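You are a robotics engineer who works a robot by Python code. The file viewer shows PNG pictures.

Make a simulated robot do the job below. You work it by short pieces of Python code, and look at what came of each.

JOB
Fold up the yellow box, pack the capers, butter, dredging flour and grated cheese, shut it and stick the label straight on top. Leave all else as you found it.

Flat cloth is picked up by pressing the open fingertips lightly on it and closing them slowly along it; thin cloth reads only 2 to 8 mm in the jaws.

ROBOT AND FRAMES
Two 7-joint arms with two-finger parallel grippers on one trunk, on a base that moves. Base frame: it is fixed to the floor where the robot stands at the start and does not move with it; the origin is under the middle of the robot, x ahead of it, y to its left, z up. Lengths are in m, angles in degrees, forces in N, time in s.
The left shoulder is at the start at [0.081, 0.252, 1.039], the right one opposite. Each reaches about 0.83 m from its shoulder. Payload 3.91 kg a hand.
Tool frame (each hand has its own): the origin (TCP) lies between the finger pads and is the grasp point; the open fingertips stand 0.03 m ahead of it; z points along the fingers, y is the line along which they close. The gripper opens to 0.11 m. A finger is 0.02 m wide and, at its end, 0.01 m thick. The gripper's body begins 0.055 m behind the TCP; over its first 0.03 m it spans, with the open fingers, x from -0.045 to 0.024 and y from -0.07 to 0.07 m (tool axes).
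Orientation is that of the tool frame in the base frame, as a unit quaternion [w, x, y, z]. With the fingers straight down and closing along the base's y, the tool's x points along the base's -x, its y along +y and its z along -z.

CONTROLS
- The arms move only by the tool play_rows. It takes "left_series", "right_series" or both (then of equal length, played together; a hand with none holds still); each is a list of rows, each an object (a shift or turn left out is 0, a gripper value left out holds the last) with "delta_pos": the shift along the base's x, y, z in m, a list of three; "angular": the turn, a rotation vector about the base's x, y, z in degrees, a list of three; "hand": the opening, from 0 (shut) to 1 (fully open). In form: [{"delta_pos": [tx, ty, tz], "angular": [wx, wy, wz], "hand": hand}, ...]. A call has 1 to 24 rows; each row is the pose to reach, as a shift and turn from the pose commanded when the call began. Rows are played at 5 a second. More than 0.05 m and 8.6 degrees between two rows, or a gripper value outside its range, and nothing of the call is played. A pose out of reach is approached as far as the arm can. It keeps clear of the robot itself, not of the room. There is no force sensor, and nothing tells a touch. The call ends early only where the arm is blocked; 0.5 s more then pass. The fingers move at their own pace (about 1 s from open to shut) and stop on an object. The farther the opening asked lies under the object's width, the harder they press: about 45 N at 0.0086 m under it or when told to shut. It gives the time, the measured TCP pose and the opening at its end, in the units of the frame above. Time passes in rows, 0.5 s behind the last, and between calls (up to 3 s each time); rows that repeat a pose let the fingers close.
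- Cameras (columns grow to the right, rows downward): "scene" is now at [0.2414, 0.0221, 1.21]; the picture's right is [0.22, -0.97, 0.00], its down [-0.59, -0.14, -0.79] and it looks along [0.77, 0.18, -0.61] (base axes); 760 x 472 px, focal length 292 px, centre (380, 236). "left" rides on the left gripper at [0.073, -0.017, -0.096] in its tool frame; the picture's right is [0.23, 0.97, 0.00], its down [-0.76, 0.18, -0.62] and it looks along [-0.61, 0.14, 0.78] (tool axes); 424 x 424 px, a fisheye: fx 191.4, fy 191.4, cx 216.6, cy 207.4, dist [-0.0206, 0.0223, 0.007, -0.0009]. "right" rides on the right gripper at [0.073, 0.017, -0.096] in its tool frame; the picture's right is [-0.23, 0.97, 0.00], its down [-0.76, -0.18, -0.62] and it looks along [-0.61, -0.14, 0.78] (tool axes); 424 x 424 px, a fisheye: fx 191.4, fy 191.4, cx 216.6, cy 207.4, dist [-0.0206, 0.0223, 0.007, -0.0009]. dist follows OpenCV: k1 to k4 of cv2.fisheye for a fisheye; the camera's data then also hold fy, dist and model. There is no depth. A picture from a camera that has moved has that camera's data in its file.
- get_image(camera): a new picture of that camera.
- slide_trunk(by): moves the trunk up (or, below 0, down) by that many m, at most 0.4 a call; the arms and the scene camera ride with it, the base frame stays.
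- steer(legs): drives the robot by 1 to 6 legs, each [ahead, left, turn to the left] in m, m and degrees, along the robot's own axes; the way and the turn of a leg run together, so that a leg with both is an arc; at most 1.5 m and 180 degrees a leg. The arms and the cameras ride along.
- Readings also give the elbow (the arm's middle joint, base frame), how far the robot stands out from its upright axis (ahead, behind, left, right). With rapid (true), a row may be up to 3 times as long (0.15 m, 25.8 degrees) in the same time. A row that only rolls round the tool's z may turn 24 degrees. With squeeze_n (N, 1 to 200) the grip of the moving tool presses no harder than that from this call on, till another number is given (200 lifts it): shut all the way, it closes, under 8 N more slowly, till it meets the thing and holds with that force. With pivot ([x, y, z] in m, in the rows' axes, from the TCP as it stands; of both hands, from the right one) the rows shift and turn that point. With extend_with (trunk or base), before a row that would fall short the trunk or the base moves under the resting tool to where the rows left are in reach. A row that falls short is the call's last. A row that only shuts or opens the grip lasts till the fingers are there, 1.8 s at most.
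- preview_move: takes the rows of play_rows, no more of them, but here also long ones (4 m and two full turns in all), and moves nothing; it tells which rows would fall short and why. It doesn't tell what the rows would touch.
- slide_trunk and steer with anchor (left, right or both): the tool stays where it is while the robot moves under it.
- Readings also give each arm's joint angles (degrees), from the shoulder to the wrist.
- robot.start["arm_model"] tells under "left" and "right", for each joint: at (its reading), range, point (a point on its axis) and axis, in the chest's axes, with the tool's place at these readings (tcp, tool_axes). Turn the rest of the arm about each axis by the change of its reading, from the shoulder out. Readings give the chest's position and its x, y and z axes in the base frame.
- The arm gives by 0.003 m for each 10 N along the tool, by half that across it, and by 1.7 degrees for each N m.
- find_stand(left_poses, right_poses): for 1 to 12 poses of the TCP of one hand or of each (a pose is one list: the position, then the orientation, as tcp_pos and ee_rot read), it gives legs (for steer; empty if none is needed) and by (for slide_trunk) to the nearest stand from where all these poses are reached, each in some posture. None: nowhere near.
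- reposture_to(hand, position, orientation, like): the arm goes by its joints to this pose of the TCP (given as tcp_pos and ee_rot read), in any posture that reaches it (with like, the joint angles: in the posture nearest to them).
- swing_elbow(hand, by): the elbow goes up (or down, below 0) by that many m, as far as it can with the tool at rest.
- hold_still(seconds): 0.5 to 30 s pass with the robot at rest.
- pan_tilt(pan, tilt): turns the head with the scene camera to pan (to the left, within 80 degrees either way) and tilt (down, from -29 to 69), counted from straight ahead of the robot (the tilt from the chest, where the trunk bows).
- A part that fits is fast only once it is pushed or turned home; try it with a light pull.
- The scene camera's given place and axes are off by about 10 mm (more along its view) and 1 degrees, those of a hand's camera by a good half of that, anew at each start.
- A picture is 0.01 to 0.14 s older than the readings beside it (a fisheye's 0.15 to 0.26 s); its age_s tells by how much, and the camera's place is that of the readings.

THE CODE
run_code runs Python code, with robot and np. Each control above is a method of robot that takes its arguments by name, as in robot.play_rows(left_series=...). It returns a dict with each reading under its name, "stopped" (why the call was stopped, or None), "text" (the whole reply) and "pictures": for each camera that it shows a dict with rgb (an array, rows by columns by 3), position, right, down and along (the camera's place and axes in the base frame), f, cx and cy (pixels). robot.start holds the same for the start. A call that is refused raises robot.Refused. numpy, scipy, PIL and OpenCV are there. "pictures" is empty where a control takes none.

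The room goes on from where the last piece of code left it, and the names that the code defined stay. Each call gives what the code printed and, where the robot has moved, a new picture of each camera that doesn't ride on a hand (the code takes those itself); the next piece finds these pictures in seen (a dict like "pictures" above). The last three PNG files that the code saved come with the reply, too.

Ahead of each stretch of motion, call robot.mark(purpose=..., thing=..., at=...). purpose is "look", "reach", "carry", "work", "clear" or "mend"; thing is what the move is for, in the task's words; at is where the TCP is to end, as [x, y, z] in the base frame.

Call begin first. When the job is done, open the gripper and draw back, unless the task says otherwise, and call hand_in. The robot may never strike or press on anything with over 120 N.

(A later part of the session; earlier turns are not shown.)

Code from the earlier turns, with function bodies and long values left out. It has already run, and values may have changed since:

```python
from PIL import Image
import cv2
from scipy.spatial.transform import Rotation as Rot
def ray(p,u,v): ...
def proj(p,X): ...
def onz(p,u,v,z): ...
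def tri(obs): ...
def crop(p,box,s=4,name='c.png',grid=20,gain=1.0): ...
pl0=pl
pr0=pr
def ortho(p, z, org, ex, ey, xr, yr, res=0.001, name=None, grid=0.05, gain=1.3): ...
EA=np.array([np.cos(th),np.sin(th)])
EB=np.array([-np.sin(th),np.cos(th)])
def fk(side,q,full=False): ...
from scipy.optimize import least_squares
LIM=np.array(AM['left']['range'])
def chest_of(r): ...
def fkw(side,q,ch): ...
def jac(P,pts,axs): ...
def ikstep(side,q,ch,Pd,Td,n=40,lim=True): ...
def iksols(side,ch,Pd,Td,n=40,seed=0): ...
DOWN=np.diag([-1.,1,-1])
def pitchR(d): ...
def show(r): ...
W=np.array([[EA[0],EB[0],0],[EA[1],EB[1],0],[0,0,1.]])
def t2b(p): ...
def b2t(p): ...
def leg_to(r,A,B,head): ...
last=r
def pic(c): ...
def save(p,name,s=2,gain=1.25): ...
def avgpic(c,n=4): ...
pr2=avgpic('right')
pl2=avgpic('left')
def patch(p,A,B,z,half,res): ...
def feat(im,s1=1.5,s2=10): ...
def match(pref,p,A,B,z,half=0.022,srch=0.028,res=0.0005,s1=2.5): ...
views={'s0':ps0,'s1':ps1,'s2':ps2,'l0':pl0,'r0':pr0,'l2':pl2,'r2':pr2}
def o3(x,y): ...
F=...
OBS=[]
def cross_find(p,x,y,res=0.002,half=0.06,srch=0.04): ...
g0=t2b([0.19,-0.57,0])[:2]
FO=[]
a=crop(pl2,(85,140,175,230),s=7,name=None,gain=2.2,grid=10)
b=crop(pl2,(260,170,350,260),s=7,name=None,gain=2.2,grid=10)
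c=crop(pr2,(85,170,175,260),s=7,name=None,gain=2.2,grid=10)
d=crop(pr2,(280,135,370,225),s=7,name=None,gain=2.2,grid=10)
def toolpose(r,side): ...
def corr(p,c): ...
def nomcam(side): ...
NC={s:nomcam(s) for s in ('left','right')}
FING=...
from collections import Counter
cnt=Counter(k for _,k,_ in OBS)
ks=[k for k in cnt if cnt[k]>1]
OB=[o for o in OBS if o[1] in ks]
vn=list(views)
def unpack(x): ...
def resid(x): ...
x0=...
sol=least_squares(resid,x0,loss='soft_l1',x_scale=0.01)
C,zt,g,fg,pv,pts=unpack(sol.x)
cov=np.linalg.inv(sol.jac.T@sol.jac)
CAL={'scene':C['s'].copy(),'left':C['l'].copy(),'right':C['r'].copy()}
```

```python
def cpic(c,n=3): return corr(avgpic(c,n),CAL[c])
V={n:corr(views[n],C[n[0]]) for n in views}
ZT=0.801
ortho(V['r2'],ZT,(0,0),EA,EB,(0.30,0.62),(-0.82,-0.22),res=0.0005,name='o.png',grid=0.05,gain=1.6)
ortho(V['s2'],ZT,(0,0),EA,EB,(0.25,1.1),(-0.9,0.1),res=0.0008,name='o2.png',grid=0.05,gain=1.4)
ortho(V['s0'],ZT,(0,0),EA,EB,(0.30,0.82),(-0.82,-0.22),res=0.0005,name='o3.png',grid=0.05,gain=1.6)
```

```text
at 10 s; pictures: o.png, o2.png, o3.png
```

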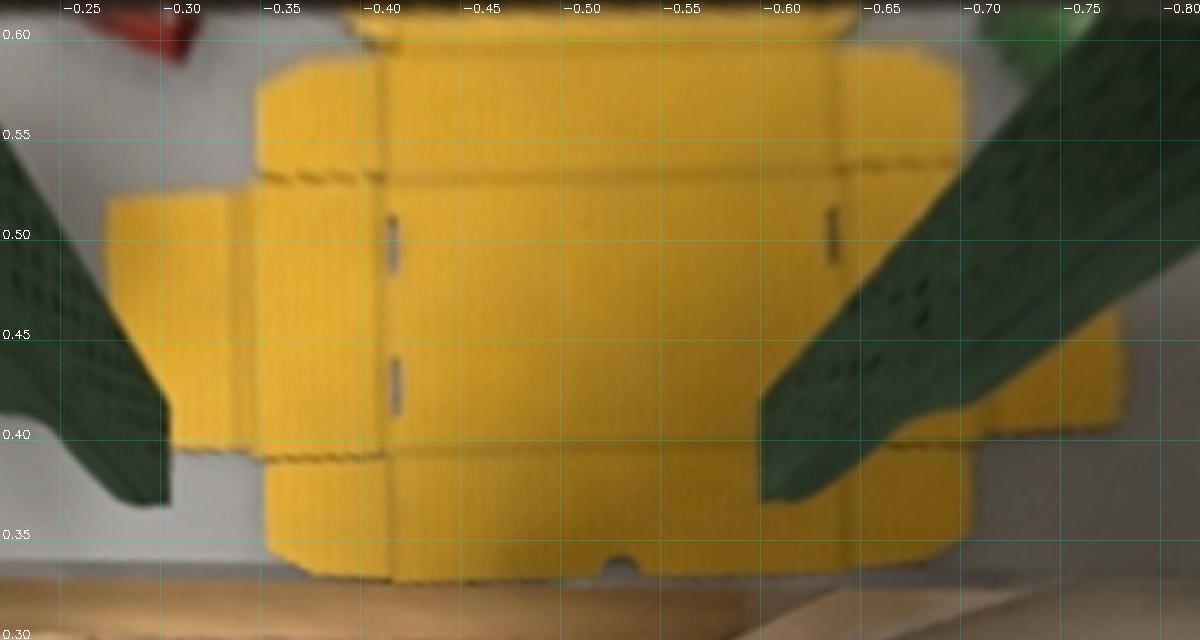

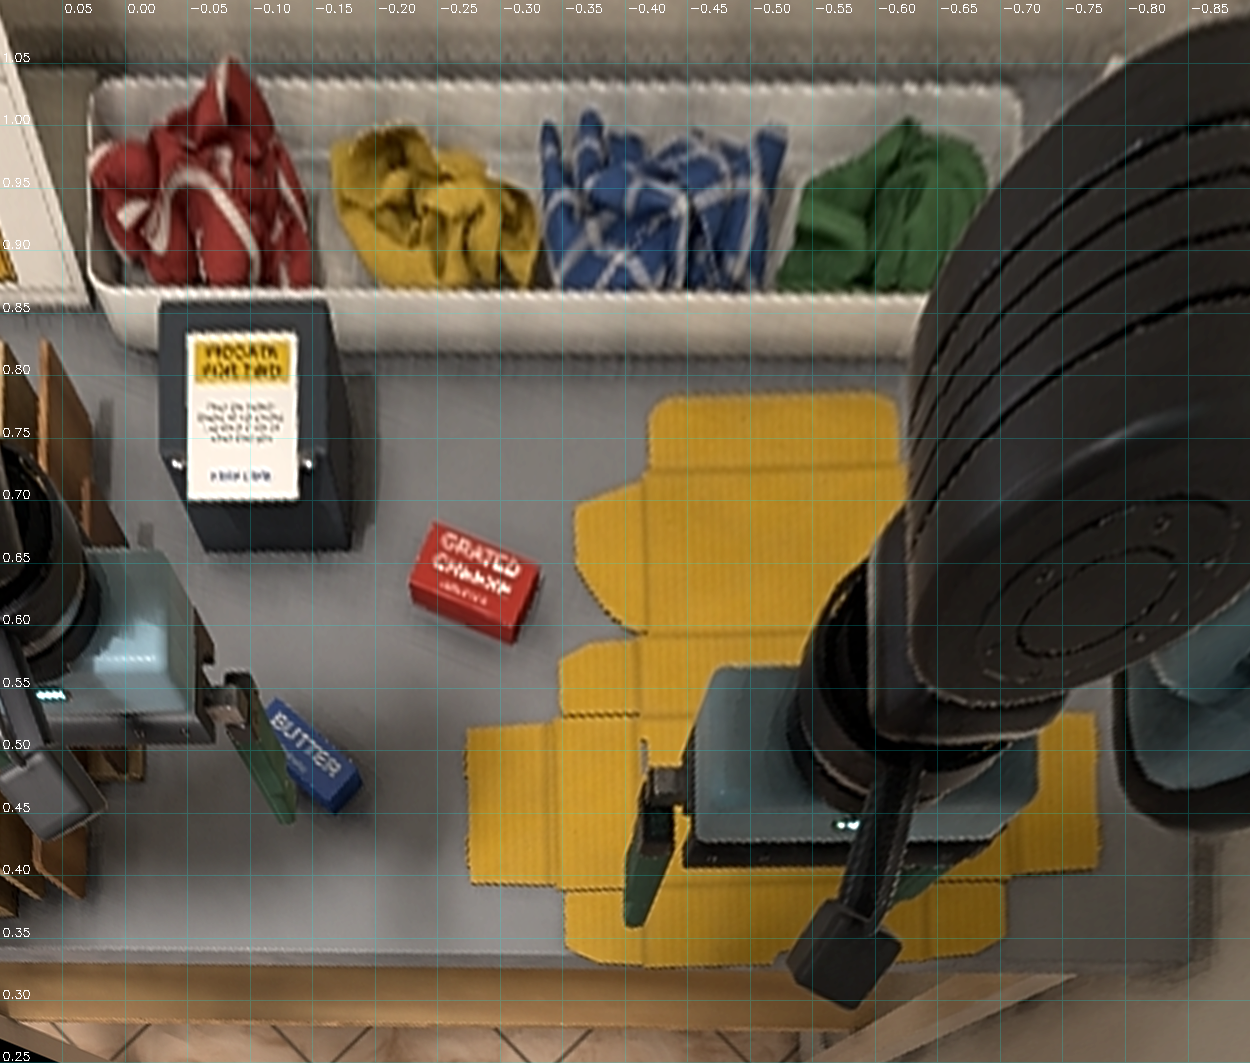

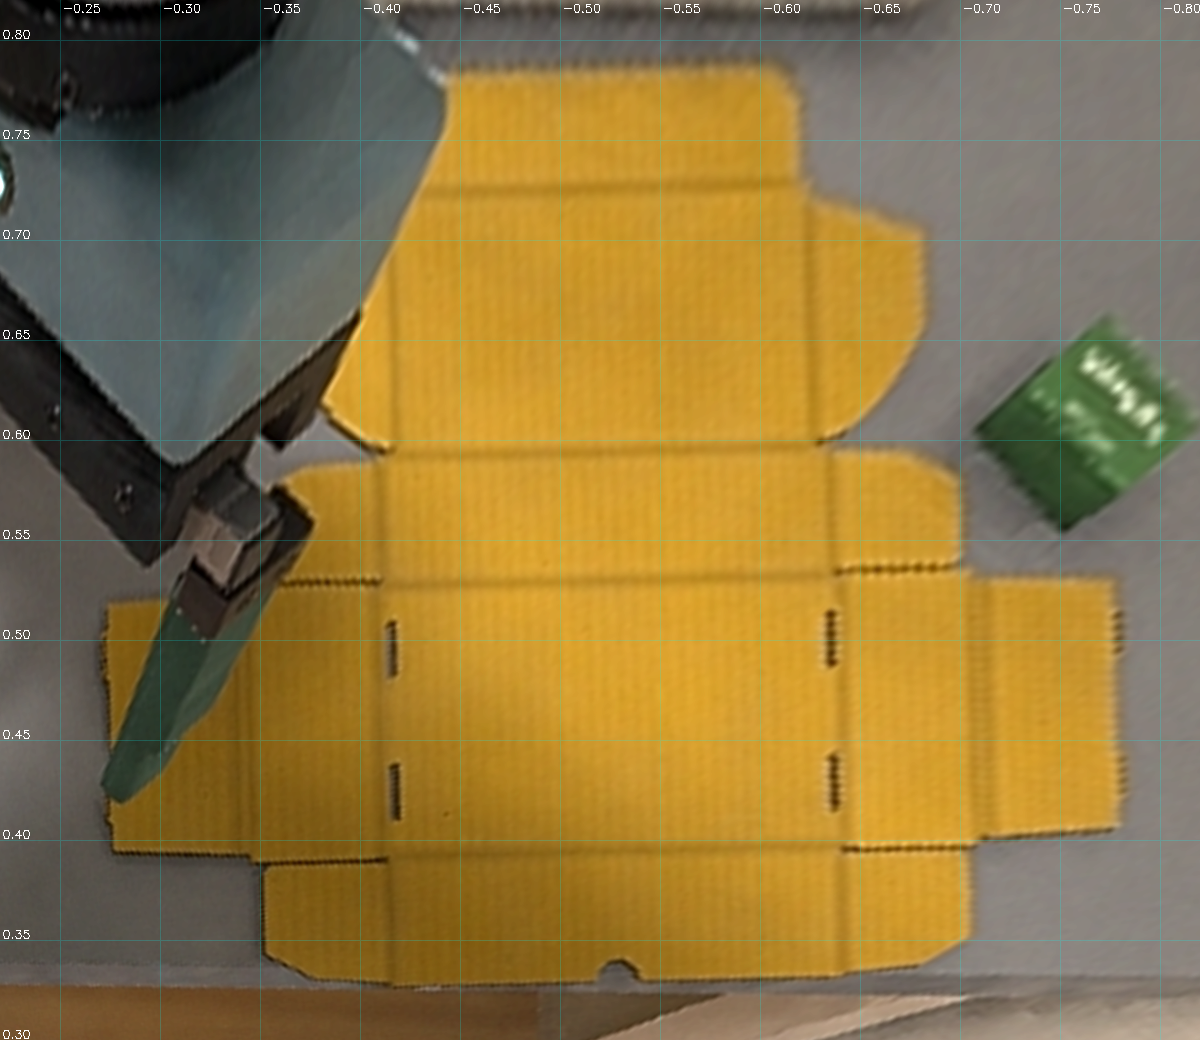

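```python
from scipy.spatial.transform import Slerp
def RX(d): return Rot.from_euler('x',d,degrees=True).as_matrix()
def RY(d): return Rot.from_euler('y',d,degrees=True).as_matrix()
def RZ(d): return Rot.from_euler('z',d,degrees=True).as_matrix()
def ori(yaw=0,tilt=0,spin=0):
    # table axes. fingers down, spun about the vertical by spin, then tilted so that they point ahead by tilt, then yawed
    return RZ(yaw)@RY(-tilt)@RZ(spin)@DOWN
ST={'r':last}
CMD={}
def sync(side,r=None):
    P,T=toolpose(r or ST['r'],side); CMD[side]=[W.T@P,W.T@T,(r or ST['r'])[side+'_finger_gap']/0.11]
sync('left'); sync('right')
def ang(R1,R2): return np.degrees(Rot.from_matrix(R2@R1.T).magnitude())
def dense(side,wps,start=None):
    # wps: (pos, rot or None, hand or None, [speed]) ; speed is m per row
    P,R,h=start or CMD[side]; out=[]
    for w in wps:
        P2=np.array(w[0],float) if w[0] is not None else P; R2=w[1] if len(w)>1 and w[1] is not None else R
        h2=w[2] if len(w)>2 and w[2] is not None else h; v=w[3] if len(w)>3 else 0.04
        n=max(1,int(np.ceil(max(np.linalg.norm(P2-P)/v,ang(R,R2)/8.2)-1e-6)))
        if len(w)>4: n=max(n,w[4])
        rv=Rot.from_matrix(R2@R.T).as_rotvec()
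        for i in range(1,n+1):
            s=i/n; out.append((P+(P2-P)*s,Rot.from_rotvec(rv*s).as_matrix()@R,h+(h2-h)*s))
        P,R,h=P2,R2,h2
    return out
def spline(side,wps,v=0.04,w=8.2,start=None):
    # one flowing curve through the waypoints (pos, rot, hand)
    from scipy.interpolate import PchipInterpolator
    from scipy.spatial.transform import RotationSpline
    P,R,h=start or CMD[side]; Ps=[P];Rs=[R];hs=[h];ts=[0]
    for q in wps:
        Ps.append(np.array(q[0],float)); Rs.append(q[1] if len(q)>1 and q[1] is not None else Rs[-1]); hs.append(q[2] if len(q)>2 and q[2] is not None else hs[-1])
        vv=q[3] if len(q)>3 else v
        ts.append(ts[-1]+max(np.linalg.norm(Ps[-1]-Ps[-2])/vv,ang(Rs[-2],Rs[-1])/w,0.5))
    fp=PchipInterpolator(ts,np.array(Ps)); fr=Slerp(ts,Rot.from_matrix(np.array(Rs))); fh=PchipInterpolator(ts,hs)
    n=int(np.ceil(ts[-1]-1e-6))
    while True:
        tt=np.linspace(0,ts[-1],n+1); pp=fp(tt); rr=fr(np.clip(tt,0,ts[-1])).as_matrix()
        if np.linalg.norm(np.diff(pp,axis=0),axis=1).max()<0.049 and max(ang(rr[i],rr[i+1]) for i in range(n))<8.5: break
        n+=1
    return [(pp[i],rr[i],float(np.clip(fh(tt[i]),0,1))) for i in range(1,n+1)]
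def torows(side,seq,base=None):
    P0,R0,_=base or CMD[side]
    return [{'delta_pos':[float(v) for v in W@(P-P0)],'angular':[float(v) for v in np.degrees(W@Rot.from_matrix(R@R0.T).as_rotvec())],'hand':float(np.clip(h,0,1))} for P,R,h in seq]
def simq(side,seq,q=None,r=None,every=4,quiet=False):
    r=r or ST['r']; ch=chest_of(r); q=np.array(r[side+'_joint angles']) if q is None else q; worst=0
    for i,(P,R,h) in enumerate(seq):
        q,e=ikstep(side,q,ch,W@P,W@R); worst=max(worst,e)
        if not quiet and (i%every==every-1 or i==len(seq)-1 or e>0.002):
            pts=fkw(side,q,ch)[2]; print(i,np.round(P,3),np.round(q),'elbow',np.round(b2t(pts[3]),2),'wrist',np.round(b2t(pts[5]),2),'ERR %.3f'%e if e>0.002 else '')
    return q
def state(r=None,sides=('left','right')):
    r=r or ST['r']
    for s in sides:
        P,T=toolpose(r,s); P=W.T@P; T=W.T@T
        print(s,'tcp',P,'err mm',np.round((P-CMD[s][0])*1e3,1),'deg',np.round(np.degrees(Rot.from_matrix(T@CMD[s][1].T).as_rotvec()),1),'gap',r[s+'_finger_gap'],'q',r[s+'_joint angles'],'elbow',np.round(b2t(r[s+'_elbow']),3))
    print('t',r['t'],'stopped',r['stopped'],'out',r['stands out'],'chest',np.round(b2t(r['chest position']),3))
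def play(left=None,right=None,**kw):
    S={k:list(v) for k,v in (('left',left),('right',right)) if v}
    n=max(len(v) for v in S.values())
    for k in S: S[k]+= [S[k][-1]]*(n-len(S[k]))
    m=int(np.ceil(n/24)); cuts=[round(n*i/m) for i in range(m+1)]
    for a,b in zip(cuts[:-1],cuts[1:]):
        r=robot.play_rows(**{k+'_series':torows(k,v[a:b]) for k,v in S.items()},**kw); ST['r']=r
        for k,v in S.items(): CMD[k]=[np.array(v[b-1][0]),np.array(v[b-1][1]),v[b-1][2]]
        if r['stopped']: print('STOPPED',r['text']); break
    state(sides=tuple(S)); return r
def prev(side,seq):
    idx=np.unique(np.linspace(0,len(seq)-1,min(24,len(seq))).round().astype(int))
    print(robot.preview_move(**{side+'_series':torows(side,[seq[i] for i in idx])})['text'])
def mark(purpose,thing,at): robot.mark(purpose=purpose,thing=thing,at=[float(v) for v in t2b(at)])
def about(P,R,c,axis,deg):
    Q=Rot.from_rotvec(np.radians(deg)*np.array(axis,float)/np.linalg.norm(axis)).as_matrix(); return np.array(c)+Q@(np.array(P)-np.array(c)),Q@R
state()
Rd=ori(0,35,0)
s1=dense('right',[((0.46,-0.526,0.83),Rd,1.0),((0.36,-0.47,0.83),)])
s2=dense('right',[((0.20,-0.47,0.86),ori(0,60,60)),((0.19,-0.47,0.80),ori(0,90,90)),((0.28,-0.47,0.80),)],start=s1[-1])
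s3=[about([0.28,-0.47,0.80],ori(0,90,90),[0.43,-0.47,0.80],[0,1,0],d)+(0,) for d in np.arange(5,121,5)]
simq('right',s1+s2+s3); prev('right',s1+s2+s3)
```

```text
left tcp [ 0.363  -0.1184  0.9869] err mm [0. 0. 0.] deg [0. 0. 0.] gap 0.11 q [93.9, 39.8, -77.0, 119.2, 81.4, -98.3, 77.4] elbow [0.264 0.174 1.14 ]
right tcp [ 0.2866 -0.4339  1.0241] err mm [0. 0. 0.] deg [0. 0. 0.] gap 0.11 q [95.6, 44.2, -73.1, 135.6, 88.5, -102.1, 89.8] elbow [ 0.255 -0.734  1.149]
t 9.8 stopped None out [0.449, 0.28, 0.512, 0.535] chest [-0.018 -0.275  1.21 ]
3 [ 0.386 -0.487  0.913] [ 83.  53. -83. 127.  50. -83.  75.] elbow [ 0.21 -0.77  1.11] wrist [ 0.32 -0.49  1.09] 
7 [ 0.427 -0.507  0.83 ] [ 72.  53. -87. 117.  22. -67.  79.] elbow [ 0.18 -0.77  1.07] wrist [ 0.32 -0.51  0.99] 
11 [ 0.32  -0.47   0.837] [ 67.  51. -97. 135.   1. -87.  80.] elbow [ 0.17 -0.76  1.04] wrist [ 0.2  -0.46  0.98] 
15 [ 0.24  -0.47   0.852] [  64.   48. -117.  143.  -28. -103.   60.] elbow [ 0.17 -0.75  1.02] wrist [ 0.09 -0.46  0.96] 
19 [ 0.197 -0.47   0.84 ] [  59.   41. -132.  134.  -53. -115.   41.] elbow [ 0.16 -0.73  0.99] wrist [ 0.02 -0.46  0.91] 
23 [ 0.19 -0.47  0.8 ] [  48.   38. -127.  112.  -75. -115.   26.] elbow [ 0.12 -0.71  0.95] wrist [ 0.   -0.47  0.8 ] 
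27 [ 0.281 -0.47   0.813] [  58.   42. -121.  116.  -61. -103.   27.] elbow [ 0.16 -0.73  0.99] wrist [ 0.09 -0.47  0.83] 
31 [ 0.294 -0.47   0.863] [  67.   49. -115.  137.  -35.  -96.   16.] elbow [ 0.17 -0.76  1.04] wrist [ 0.12 -0.47  0.94] 
35 [ 0.324 -0.47   0.906] [  80.   53. -103.  144.    6.  -90.    8.] elbow [ 0.2  -0.77  1.09] wrist [ 0.19 -0.47  1.04] 
39 [ 0.367 -0.47   0.936] [ 92.  52. -92. 134.  47. -84.  -5.] elbow [ 0.22 -0.77  1.14] wrist [ 0.29 -0.47  1.11] 
43 [ 0.417 -0.47   0.949] [ 98.  45. -87. 112.  76. -86. -23.] elbow [ 0.25 -0.74  1.15] wrist [ 0.4  -0.47  1.14] 
47 [ 0.469 -0.47   0.945] [ 99.  33. -87.  82.  93. -96. -41.] elbow [ 0.29 -0.68  1.15] wrist [ 0.52 -0.47  1.13] 
50 [ 0.505 -0.47   0.93 ] [  98.   18.  -89.   47.   99. -107.  -58.] elbow [ 0.32 -0.6   1.14] wrist [ 0.6  -0.47  1.09] 
right hand would fall short: row 9, 10, 11, 12, 17 (row 9: the arm would meet the robot's body; short by 0.015 m and 5.0 degrees; another posture of the arm reaches the last pose; with extend_with the robot looks for a place from which the rows are in reach)
at 10 s; pictures: scene
```

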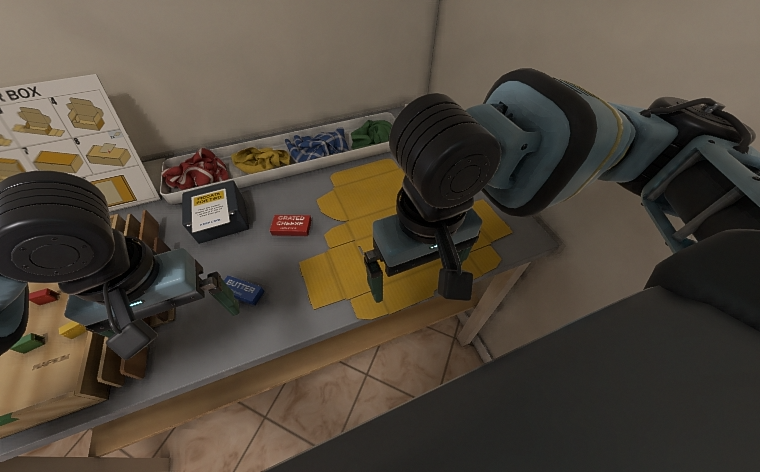

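```python
def swivel(side,q,ch,dz):
    P,T,pts,axs=fkw(side,q,ch); z0=pts[3][2]
    for _ in range(400):
        P1,_,pts,axs=fkw(side,q,ch); J=jac(P1,pts,axs); n=np.linalg.svd(J)[2][-1]
        g=fkw(side,q+n*0.5,ch)[2][3][2]-pts[3][2]
        if abs(g)<2e-5 or (pts[3][2]-z0-dz)*np.sign(dz)>=0: break
        q2,e=ikstep(side,np.clip(q+n*np.sign(g*dz)*1.5,LIM[:,0],LIM[:,1]),ch,P,T)
        if e>1e-3 or np.abs(q2-q).max()<0.05: break
        q=q2
    return q
ch=chest_of(ST['r'])
s0=dense('right',[((0.44,-0.526,0.85),ori(0,35,0),1.0)])
q=simq('right',s0,every=99)
for dz in (-0.12,-0.18):
    q2=swivel('right',q,ch,dz); print('swivel',dz,np.round(q2),b2t(fkw('right',q2,ch)[2][3]))
    s1=dense('right',[((0.44,-0.526,0.825),),((0.34,-0.47,0.825),),((0.24,-0.47,0.89),ori(0,45,90)),((0.24,-0.47,0.85),),((0.28,-0.47,0.80),ori(0,90,90))],start=s0[-1])
    s4=[about([0.28,-0.47,0.80],ori(0,90,90),[0.43,-0.47,0.80],[0,1,0],d)+(0,) for d in np.arange(5,116,5)]
    simq('right',s1+s4,q=q2)
```

```text
6 [ 0.44  -0.526  0.85 ] [ 75.  56. -86. 118.  26. -65.  76.] elbow [ 0.18 -0.78  1.09] wrist [ 0.33 -0.53  1.01] 
swivel -0.12 [ 37.  42. -37. 118.  20. -77.  47.] [ 0.1068 -0.734   0.9637]
3 [ 0.34  -0.47   0.825] [ 25.  39. -44. 130.   3. -83.  56.] elbow [ 0.05 -0.72  0.94] wrist [ 0.23 -0.47  0.98] 
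7 [ 0.307 -0.47   0.847] [ 30.  45. -56. 138.  -2. -89.  37.] elbow [ 0.07 -0.74  0.96] wrist [ 0.19 -0.46  1.  ] 
11 [ 0.273 -0.47   0.868] [ 34.  49. -67. 144.  -9. -92.  15.] elbow [ 0.08 -0.76  0.98] wrist [ 0.15 -0.46  1.01] ERR 0.006
12 [ 0.265 -0.47   0.874] [ 35.  49. -70. 144. -12. -93.  10.] elbow [ 0.08 -0.76  0.98] wrist [ 0.14 -0.46  1.  ] ERR 0.015
13 [ 0.257 -0.47   0.879] [ 36.  49. -73. 144. -15. -93.   4.] elbow [ 0.08 -0.76  0.98] wrist [ 0.14 -0.46  1.  ] ERR 0.023
14 [ 0.248 -0.47   0.885] [ 36.  49. -76. 144. -18. -93.  -2.] elbow [ 0.08 -0.76  0.98] wrist [ 0.13 -0.45  0.99] ERR 0.031
15 [ 0.24 -0.47  0.89] [ 36.  49. -78. 144. -21. -94.  -8.] elbow [ 0.08 -0.76  0.98] wrist [ 0.12 -0.45  0.99] ERR 0.039
16 [ 0.24 -0.47  0.85] [ 34.  53. -80. 144. -22. -89.  -6.] elbow [ 0.07 -0.77  0.99] wrist [ 0.11 -0.47  0.98] ERR 0.006
19 [ 0.26  -0.47   0.825] [ 29.  51. -85. 131. -54. -81.   7.] elbow [ 0.05 -0.77  0.98] wrist [ 0.08 -0.47  0.9 ] 
23 [ 0.281 -0.47   0.813] [ 28.  47. -85. 116. -74. -81.  19.] elbow [ 0.05 -0.75  0.96] wrist [ 0.09 -0.47  0.83] 
27 [ 0.294 -0.47   0.863] [ 34.  52. -79. 137. -42. -81.  -1.] elbow [ 0.07 -0.77  0.99] wrist [ 0.12 -0.47  0.94] 
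31 [ 0.324 -0.47   0.906] [ 46.  51. -67. 144.   1. -91. -14.] elbow [ 0.12 -0.77  1.01] wrist [ 0.19 -0.47  1.04] 
35 [ 0.367 -0.47   0.936] [  60.   46.  -55.  134.   38. -100.  -22.] elbow [ 0.18 -0.75  1.03] wrist [ 0.29 -0.47  1.11] 
39 [ 0.417 -0.47   0.949] [  70.   37.  -51.  112.   60. -108.  -32.] elbow [ 0.23 -0.71  1.04] wrist [ 0.4  -0.47  1.14] 
43 [ 0.469 -0.47   0.945] [  79.   27.  -55.   82.   71. -115.  -44.] elbow [ 0.28 -0.66  1.07] wrist [ 0.52 -0.47  1.13] 
45 [ 0.493 -0.47   0.936] [  87.   21.  -64.   61.   79. -115.  -52.] elbow [ 0.3  -0.62  1.1 ] wrist [ 0.57 -0.47  1.11] 
swivel -0.18 [ 27.  25. -19. 118.  12. -83.  28.] [ 0.0718 -0.6602  0.9056]
3 [ 0.34  -0.47   0.825] [ 12.  23. -26. 130.  -2. -84.  35.] elbow [-0.01 -0.64  0.89] wrist [ 0.23 -0.47  0.98] 
7 [ 0.307 -0.47   0.847] [ 13.  33. -37. 138.  -7. -87.  18.] elbow [-0.   -0.69  0.91] wrist [ 0.19 -0.46  1.  ] 
11 [ 0.273 -0.47   0.868] [ 17.  41. -48. 144. -13. -89.   0.] elbow [ 0.01 -0.73  0.94] wrist [ 0.15 -0.46  1.01] ERR 0.006
12 [ 0.265 -0.47   0.874] [ 18.  43. -52. 144. -15. -89.  -4.] elbow [ 0.02 -0.73  0.94] wrist [ 0.14 -0.46  1.  ] ERR 0.015
13 [ 0.257 -0.47   0.879] [ 20.  44. -56. 144. -18. -90.  -9.] elbow [ 0.02 -0.74  0.95] wrist [ 0.14 -0.46  1.  ] ERR 0.023
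14 [ 0.248 -0.47   0.885] [ 21.  45. -60. 144. -21. -90. -13.] elbow [ 0.03 -0.74  0.95] wrist [ 0.13 -0.45  0.99] ERR 0.031
15 [ 0.24 -0.47  0.89] [ 23.  46. -65. 144. -24. -90. -18.] elbow [ 0.03 -0.75  0.96] wrist [ 0.12 -0.45  0.99] ERR 0.039
16 [ 0.24 -0.47  0.85] [ 21.  50. -65. 144. -23. -85. -14.] elbow [ 0.02 -0.76  0.97] wrist [ 0.11 -0.47  0.98] ERR 0.006
19 [ 0.26  -0.47   0.825] [ 16.  49. -69. 131. -56. -73.   1.] elbow [ 0.   -0.76  0.96] wrist [ 0.08 -0.47  0.9 ] 
23 [ 0.281 -0.47   0.813] [ 15.  45. -69. 116. -79. -71.  16.] elbow [-0.   -0.74  0.95] wrist [ 0.09 -0.47  0.83] 
27 [ 0.294 -0.47   0.863] [ 19.  49. -63. 137. -43. -75.  -9.] elbow [ 0.02 -0.76  0.97] wrist [ 0.12 -0.47  0.94] 
31 [ 0.324 -0.47   0.906] [ 33.  46. -53. 144.  -2. -91. -25.] elbow [ 0.08 -0.75  0.97] wrist [ 0.19 -0.47  1.04] 
35 [ 0.367 -0.47   0.936] [  48.   39.  -42.  134.   32. -107.  -32.] elbow [ 0.16 -0.72  0.98] wrist [ 0.29 -0.47  1.11] 
39 [ 0.417 -0.47   0.949] [  63.   32.  -42.  112.   54. -115.  -36.] elbow [ 0.22 -0.69  1.01] wrist [ 0.4  -0.47  1.14] 
43 [ 0.469 -0.47   0.945] [  80.   27.  -55.   82.   71. -115.  -44.] elbow [ 0.28 -0.66  1.07] wrist [ 0.52 -0.47  1.13] 
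45 [ 0.493 -0.47   0.936] [  87.   21.  -64.   61.   79. -115.  -52.] elbow [ 0.3  -0.62  1.1 ] wrist [ 0.57 -0.47  1.11]
at 10 s; pictures: none, as the robot has not moved
```

```python
def fake(A,B,h,r=None):
    r=dict(r or ST['r']); x,y,h0=r['robot x, y, heading']; Q=RZ(h-h0); c,Cm=chest_of(r)
    r['chest position']=t2b([A,B,0])+Q@(c-np.array([x,y,0])); r['chest axes']=(Q@Cm).T; return r
def cur(side,r):
    P,T,_,_=fkw(side,r[side+'_joint angles'],chest_of(r)); return [W.T@P,W.T@T,1.0]
for A,B,h in ((-0.08,-0.22,31),):
    rf=fake(A,B,h); st=cur('right',rf); print(st[0], b2t(fkw('right',rf['right_joint angles'],chest_of(rf))[2][3]), cur('left',rf)[0])
    s0=dense('right',[((0.44,-0.526,0.85),ori(0,35,0),1.0)],start=st)
    q=simq('right',s0,r=rf)
    for dz in (0.0001,-0.16):
        q2=swivel('right',q,chest_of(rf),dz); print('swivel',dz,np.round(q2))
        s1=dense('right',[((0.44,-0.526,0.825),),((0.34,-0.48,0.825),),((0.24,-0.48,0.89),ori(0,45,90)),((0.24,-0.48,0.85),),((0.28,-0.48,0.80),ori(0,90,90))],start=s0[-1])
        s4=[]
        for d in np.arange(8,121,8):
            P,R=about([0.28,-0.48,0.80],ori(0,90,90),[0.43,-0.48,0.80],[0,1,0],d); s4.append((P+np.array([-0.05,0.04,0])*d/120,R,0))
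        simq('right',s1+s4,q=q2,r=rf)
ortho(V['r2'],0.0,(0,0),EA,EB,(-0.3,0.6),(-1.0,-0.5),res=0.001,grid=0.05,gain=1.5,name='o.png')
```

```text
[ 0.1818 -0.4778  1.0254] [ 0.062  -0.7548  1.1521] [ 0.35   -0.2008  0.9887]
3 [ 0.311 -0.502  0.938] [ 88.  41. -81. 118.  58. -85.  67.] elbow [ 0.07 -0.74  1.11] wrist [ 0.25 -0.5   1.12] 
7 [ 0.44  -0.526  0.85 ] [ 81.  33. -85.  91.  39. -56.  52.] elbow [ 0.09 -0.7   1.07] wrist [ 0.33 -0.53  1.01] 
swivel 0.0001 [ 82.  33. -86.  91.  39. -56.  53.]
3 [ 0.34  -0.48   0.825] [ 74.  38. -88. 111.  24. -65.  67.] elbow [ 0.05 -0.72  1.04] wrist [ 0.23 -0.48  0.98] 
7 [ 0.307 -0.48   0.847] [ 80.  42. -98. 121.  19. -69.  48.] elbow [ 0.05 -0.74  1.07] wrist [ 0.19 -0.47  1.  ] 
11 [ 0.273 -0.48   0.868] [  87.   45. -108.  130.   12.  -71.   28.] elbow [ 0.04 -0.75  1.1 ] wrist [ 0.15 -0.47  1.01] 
15 [ 0.24 -0.48  0.89] [  95.   47. -118.  138.    6.  -73.    6.] elbow [ 0.04 -0.76  1.13] wrist [ 0.11 -0.48  1.02] 
19 [ 0.26  -0.48   0.825] [  77.   43. -121.  121.  -36.  -73.   21.] elbow [ 0.02 -0.74  1.05] wrist [ 0.08 -0.48  0.9 ] 
23 [ 0.278 -0.477  0.821] [  71.   39. -119.  111.  -54.  -76.   30.] elbow [ 0.02 -0.72  1.02] wrist [ 0.09 -0.48  0.85] 
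27 [ 0.298 -0.467  0.896] [  92.   42. -112.  130.    6.  -70.    4.] elbow [ 0.06 -0.75  1.12] wrist [ 0.15 -0.47  1.02] 
31 [ 0.354 -0.456  0.943] [ 110.   30. -105.  109.   69.  -68.  -23.] elbow [ 0.13 -0.7   1.2 ] wrist [ 0.29 -0.46  1.12] 
35 [ 0.423 -0.445  0.946] [ 107.    6. -102.   57.  103.  -90.  -58.] elbow [ 0.2  -0.58  1.19] wrist [ 0.47 -0.45  1.13] 
37 [ 0.455 -0.44   0.93 ] [ 100.  -20. -105.    2.  105. -109.  -85.] elbow [ 0.21 -0.43  1.15] wrist [ 0.52 -0.44  1.11] ERR 0.031
swivel -0.16 [ 41.  -4. -10.  91.   4. -79.  -6.]
3 [ 0.34  -0.48   0.825] [ 23.  -4. -15. 111.  -1. -81.  -4.] elbow [-0.06 -0.46  0.88] wrist [ 0.23 -0.48  0.98] 
7 [ 0.307 -0.48   0.847] [ 21.   8. -24. 121.   1. -81. -20.] elbow [-0.09 -0.52  0.87] wrist [ 0.19 -0.47  1.  ] 
11 [ 0.273 -0.48   0.868] [ 21.  21. -31. 130.   3. -81. -37.] elbow [-0.11 -0.59  0.89] wrist [ 0.15 -0.47  1.01] 
15 [ 0.24 -0.48  0.89] [ 23.  34. -39. 138.   4. -78. -54.] elbow [-0.13 -0.65  0.92] wrist [ 0.11 -0.48  1.02] 
19 [ 0.26  -0.48   0.825] [  7.  30. -36. 121. -27. -37. -42.] elbow [-0.2  -0.61  0.91] wrist [ 0.08 -0.48  0.9 ] 
23 [ 0.278 -0.477  0.821] [  3.  19. -28. 111. -60. -15. -20.] elbow [-0.21 -0.55  0.89] wrist [ 0.09 -0.48  0.85] 
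27 [ 0.298 -0.467  0.896] [ 34.  32. -46. 130.   2. -74. -48.] elbow [-0.07 -0.66  0.93] wrist [ 0.15 -0.47  1.02] 
31 [ 0.354 -0.456  0.943] [  59.   16.  -42.  109.   33. -110.  -55.] elbow [ 0.08 -0.61  0.97] wrist [ 0.29 -0.46  1.12] 
35 [ 0.423 -0.445  0.946] [  85.    2.  -55.   57.   58. -115.  -62.] elbow [ 0.19 -0.56  1.08] wrist [ 0.47 -0.45  1.13] 
37 [ 0.455 -0.44   0.93 ] [  99.  -19.  -60.    2.   57. -110.  -86.] elbow [ 0.21 -0.44  1.17] wrist [ 0.52 -0.45  1.1 ] ERR 0.032
at 10 s; pictures: o.png
```

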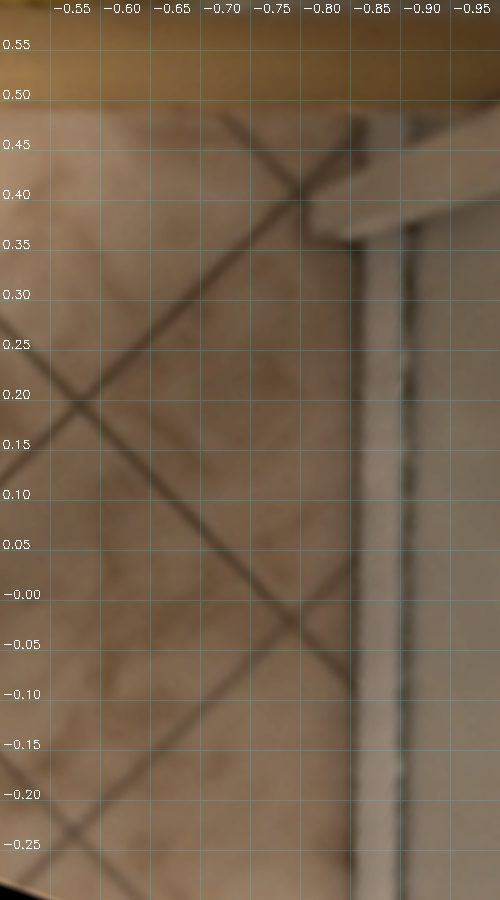

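```python
leg=leg_to(ST['r'],-0.055,-0.21,33); print(leg)
mark("reach","yellow box",[0.215,-0.458,1.024])
r=robot.steer(legs=[leg]); ST['r']=r; sync('left'); sync('right'); state(); print(r['robot x, y, heading'],b2t(r['robot x, y, heading'][:2]+[0]))
s0=dense('right',[((0.44,-0.526,0.85),ori(0,35,0),1.0)])
s1=dense('right',[((0.44,-0.526,0.825),),((0.34,-0.48,0.825),),((0.24,-0.48,0.865),ori(0,45,90)),((0.24,-0.48,0.85),),((0.28,-0.48,0.80),ori(0,90,90))],start=s0[-1])
s4=[]
for d in np.arange(8,121,8):
    P,R=about([0.28,-0.48,0.80],ori(0,90,90),[0.43,-0.48,0.80],[0,1,0],d); s4.append((P+np.array([-0.06,0.04,0])*d/120,R,0))
simq('right',s0+s1+s4); prev('right',s0+s1+s4)
```

```text
[-0.020940206384739004, 0.05890681161241866, -15.899999999999999]
left tcp [ 0.3769 -0.1759  0.9889] err mm [0. 0. 0.] deg [0. 0. 0.] gap 0.11 q [94.0, 39.8, -77.0, 119.2, 81.4, -98.3, 77.4] elbow [0.362 0.132 1.138]
right tcp [ 0.2167 -0.4589  1.0248] err mm [0. 0. 0.] deg [0. 0. 0.] gap 0.11 q [95.5, 44.2, -73.1, 135.6, 88.5, -102.1, 89.8] elbow [ 0.106 -0.739  1.153]
t 11.2 stopped None out [0.45, 0.28, 0.511, 0.535] chest [-0.032 -0.22   1.21 ]
[0.1242, -0.1825, 33.2] [-0.0548 -0.2139  0.    ]
3 [ 0.328 -0.492  0.937] [ 87.  45. -81. 122.  58. -85.  68.] elbow [ 0.09 -0.74  1.11] wrist [ 0.27 -0.49  1.12] 
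7 [ 0.44  -0.526  0.85 ] [ 79.  40. -85.  99.  37. -57.  55.] elbow [ 0.1  -0.72  1.07] wrist [ 0.33 -0.53  1.01] 
11 [ 0.34  -0.48   0.825] [ 70.  45. -87. 117.  22. -66.  69.] elbow [ 0.06 -0.73  1.04] wrist [ 0.23 -0.48  0.98] 
15 [ 0.307 -0.48   0.838] [ 76.  48. -97. 126.  14. -69.  49.] elbow [ 0.05 -0.74  1.06] wrist [ 0.19 -0.47  0.99] 
19 [ 0.273 -0.48   0.852] [  81.   51. -107.  133.    6.  -72.   28.] elbow [ 0.05 -0.75  1.08] wrist [ 0.15 -0.47  0.99] 
23 [ 0.24  -0.48   0.865] [  86.   53. -118.  140.   -3.  -73.    6.] elbow [ 0.04 -0.76  1.1 ] wrist [ 0.11 -0.48  1.  ] 
27 [ 0.26  -0.48   0.825] [  72.   49. -119.  125.  -41.  -73.   20.] elbow [ 0.03 -0.74  1.05] wrist [ 0.08 -0.48  0.9 ] 
31 [ 0.277 -0.477  0.821] [  67.   45. -118.  115.  -58.  -77.   29.] elbow [ 0.03 -0.73  1.02] wrist [ 0.09 -0.48  0.85] 
35 [ 0.295 -0.467  0.896] [  87.   49. -110.  136.    1.  -73.    3.] elbow [ 0.07 -0.75  1.11] wrist [ 0.15 -0.47  1.02] 
39 [ 0.348 -0.456  0.943] [ 106.   38. -101.  118.   64.  -73.  -20.] elbow [ 0.14 -0.72  1.18] wrist [ 0.29 -0.46  1.12] 
43 [ 0.414 -0.445  0.946] [107.  17. -99.  74. 100. -90. -49.] elbow [ 0.21 -0.62  1.18] wrist [ 0.46 -0.45  1.13] 
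45 [ 0.445 -0.44   0.93 ] [ 102.   -3. -101.   32.  105. -106.  -70.] elbow [ 0.25 -0.51  1.16] wrist [ 0.54 -0.44  1.09] 
every row is in reach
at 11 s; pictures: scene
```

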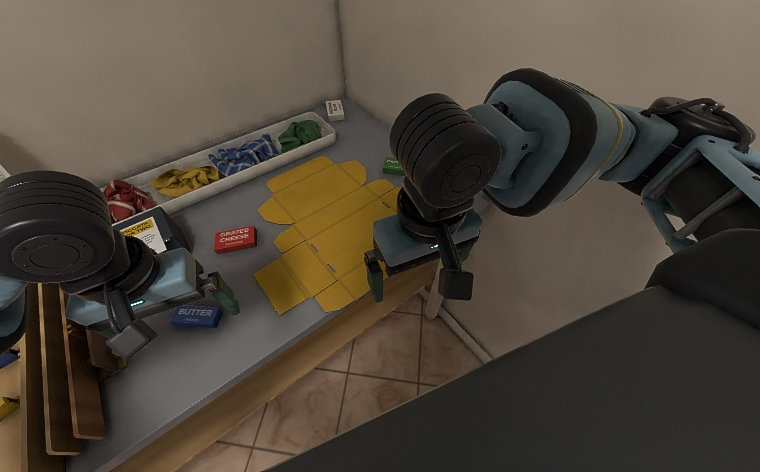

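```python
V['s3']=cpic('scene'); V['l3']=cpic('left'); V['r3']=cpic('right')
Rd=ori(1.4,30,0)
mark("reach","yellow box",[0.472,-0.526,0.848])
play(right=spline('right',[((0.40,-0.515,0.91),ori(1,24,0),1.0),((0.472,-0.526,0.848),Rd,1.0,0.03)]))
p=cpic('right'); V['r4']=p; save(p,'r.png')
ortho(p,ZT,(0,0),EA,EB,(0.30,0.62),(-0.82,-0.22),res=0.0005,name='o.png',grid=0.05,gain=1.6)
```

```text
right tcp [ 0.4726 -0.5247  0.8483] err mm [0.6 1.3 0.3] deg [-0.1 -0.   0.2] gap 0.11 q [81.5, 34.4, -82.5, 88.6, 46.6, -58.5, 44.7] elbow [ 0.124 -0.696  1.071]
t 13.5 stopped None out [0.632, 0.28, 0.512, 0.487] chest [-0.031 -0.22   1.21 ]
at 13 s; pictures: scene, r.png, o.png
```

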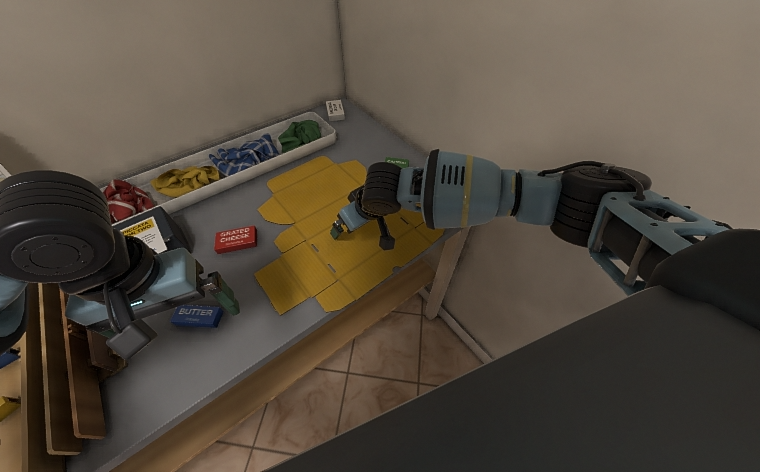

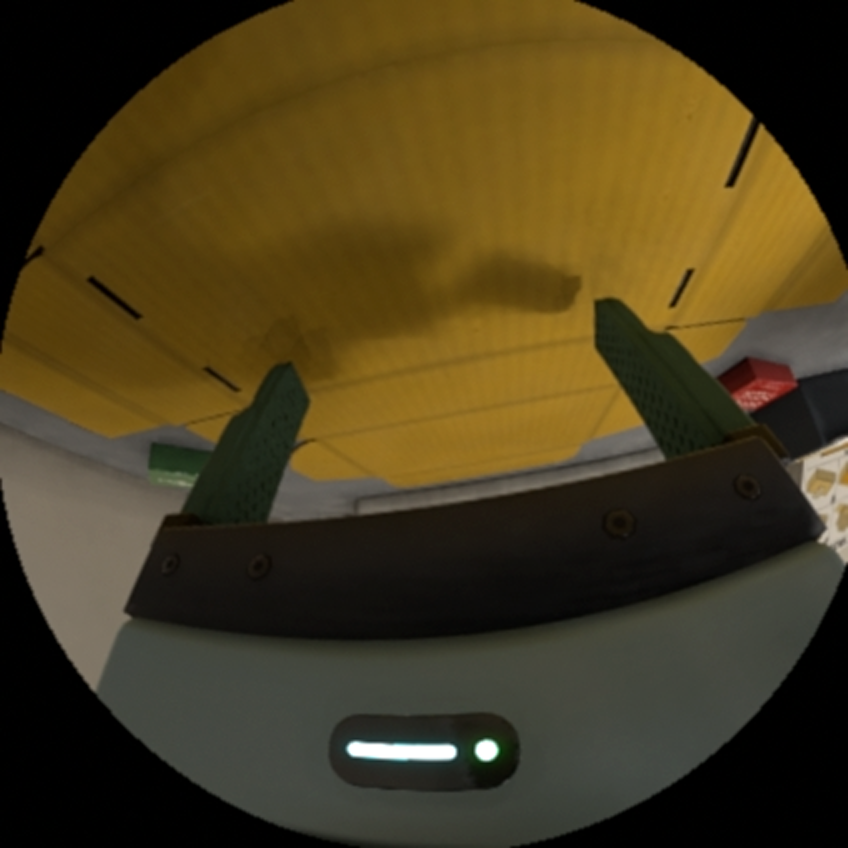

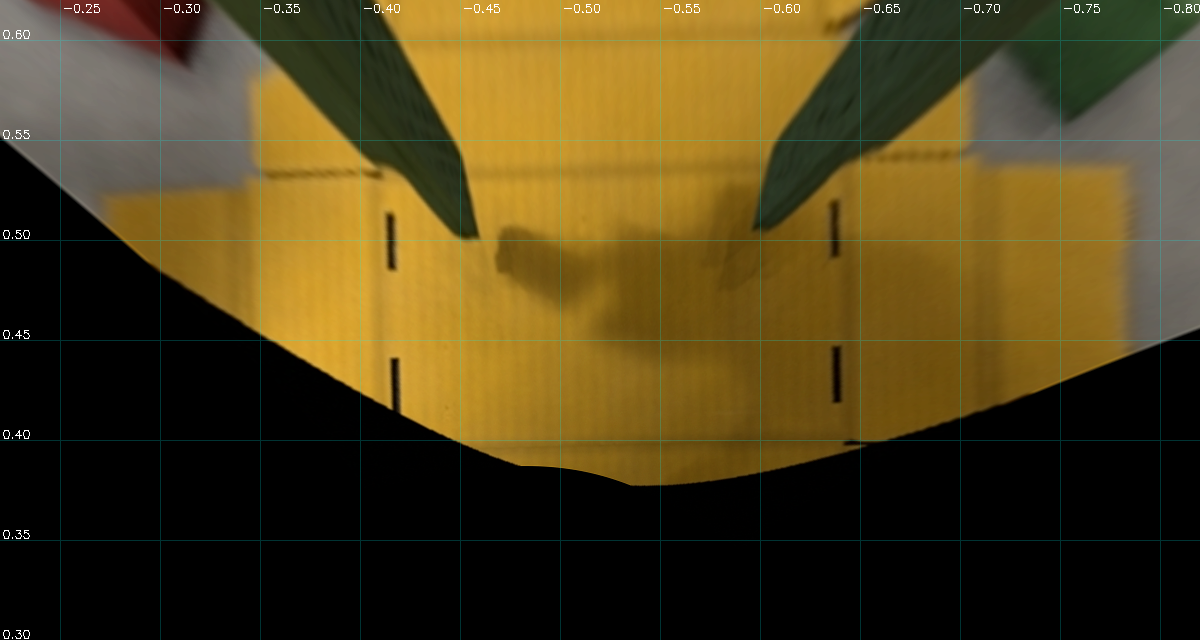

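```python
mark("work","yellow box",[0.374,-0.50,0.8305])
seq=dense('right',[((0.472,-0.526,0.836),None,None,0.015),((0.472,-0.526,0.8305),None,None,0.004)])
seq+=spline('right',[((0.462,-0.524,0.8305),Rd,1.0,0.008),((0.384,-0.502,0.8305),ori(-0.3,30,0),1.0,0.016),((0.374,-0.50,0.8305),ori(-0.5,30,0),1.0,0.008)],start=seq[-1])
play(right=seq)
ZT=0.802
p=cpic('right'); s=cpic('scene')
ortho(p,ZT,(0,0),EA,EB,(0.22,0.62),(-0.82,-0.22),res=0.0005,name='o.png',grid=0.05,gain=1.6)
ortho(s,ZT,(0,0),EA,EB,(0.2,0.8),(-0.85,-0.05),res=0.0008,name='o2.png',grid=0.05,gain=1.4)
```

```text
right tcp [ 0.376  -0.4992  0.8343] err mm [2.  0.8 3.8] deg [-0.1 -0.7 -0.1] gap 0.11 q [74.7, 42.7, -84.8, 110.1, 33.1, -64.8, 61.6] elbow [ 0.072 -0.722  1.054]
t 16.1 stopped None out [0.53, 0.28, 0.512, 0.521] chest [-0.032 -0.22   1.21 ]
at 16 s; pictures: scene, o.png, o2.png
```

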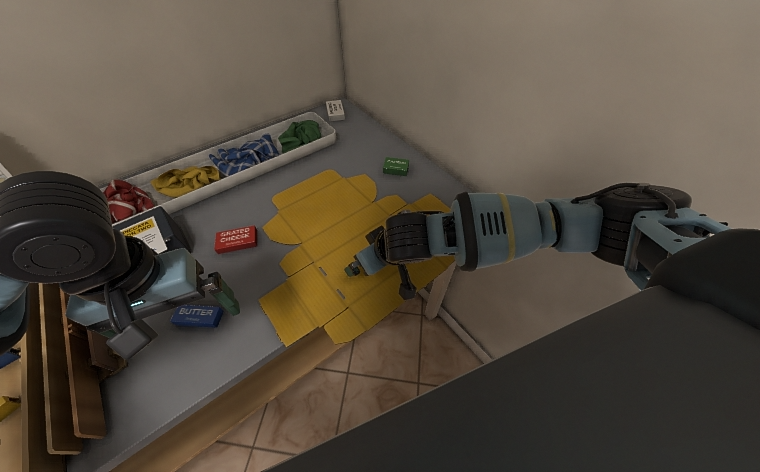

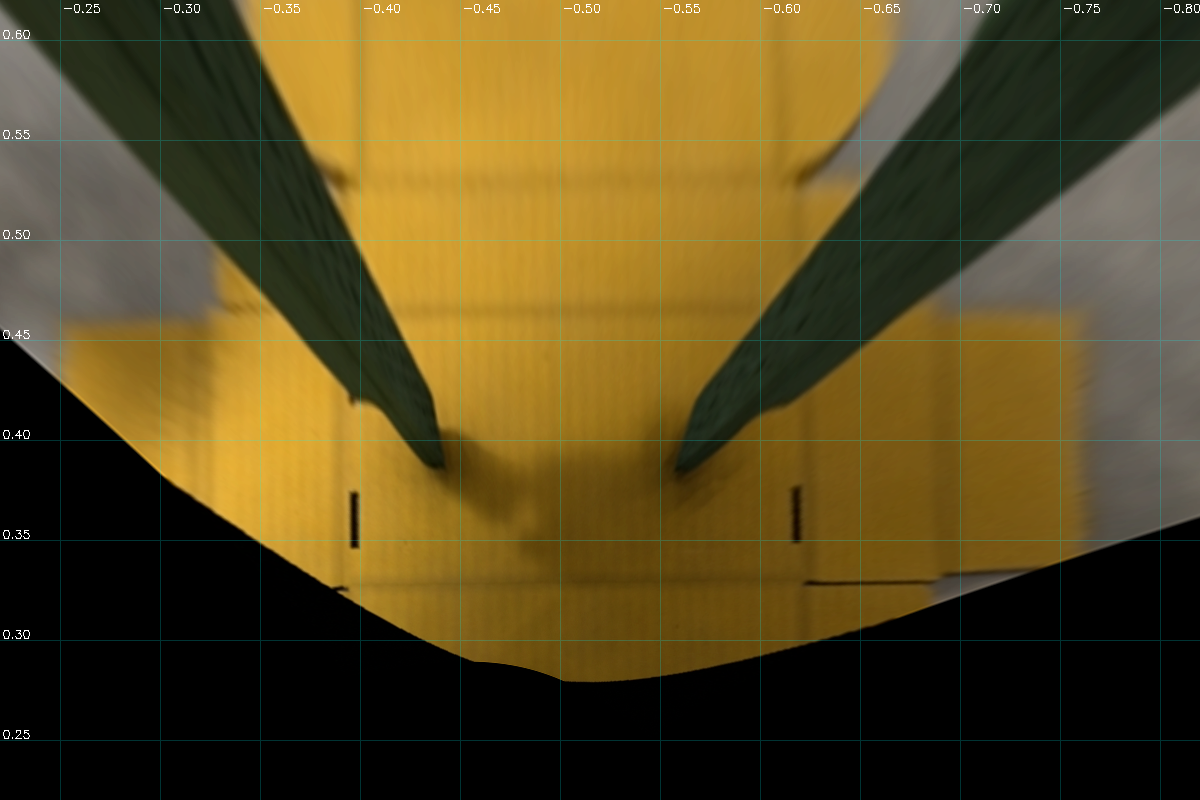

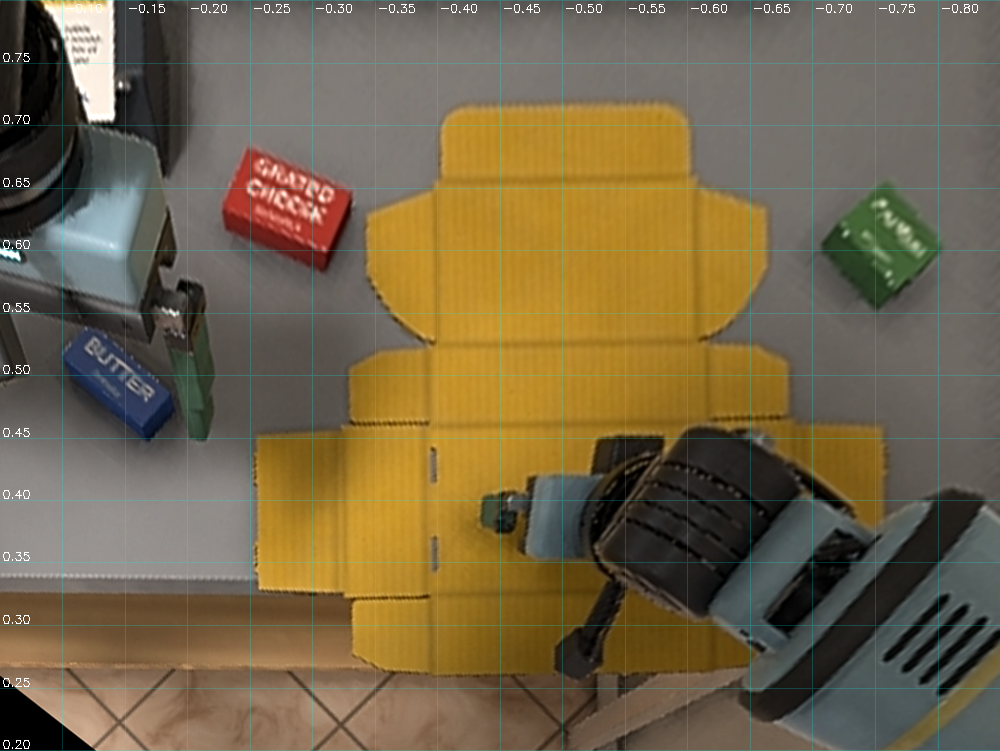

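```python
mark("work","yellow box",[0.339,-0.496,0.8305])
play(right=dense('right',[((0.339,-0.496,0.8305),None,None,0.018)]))
p=cpic('right'); s=cpic('scene')
ortho(p,0.803,(0,0),EA,EB,(0.22,0.62),(-0.82,-0.22),res=0.0005,name='o.png',grid=0.05,gain=1.6)
ortho(s,0.803,(0,0),EA,EB,(0.2,0.8),(-0.85,-0.05),res=0.0008,name='o2.png',grid=0.05,gain=1.4)
```

```text
right tcp [ 0.3406 -0.4945  0.8331] err mm [1.6 1.5 2.6] deg [-0.1 -0.8  0. ] gap 0.11 q [72.0, 46.0, -85.0, 117.0, 29.3, -67.1, 64.7] elbow [ 0.053 -0.734  1.053]
t 16.8 stopped None out [0.496, 0.28, 0.512, 0.536] chest [-0.032 -0.22   1.21 ]
at 17 s; pictures: scene, o.png, o2.png
```

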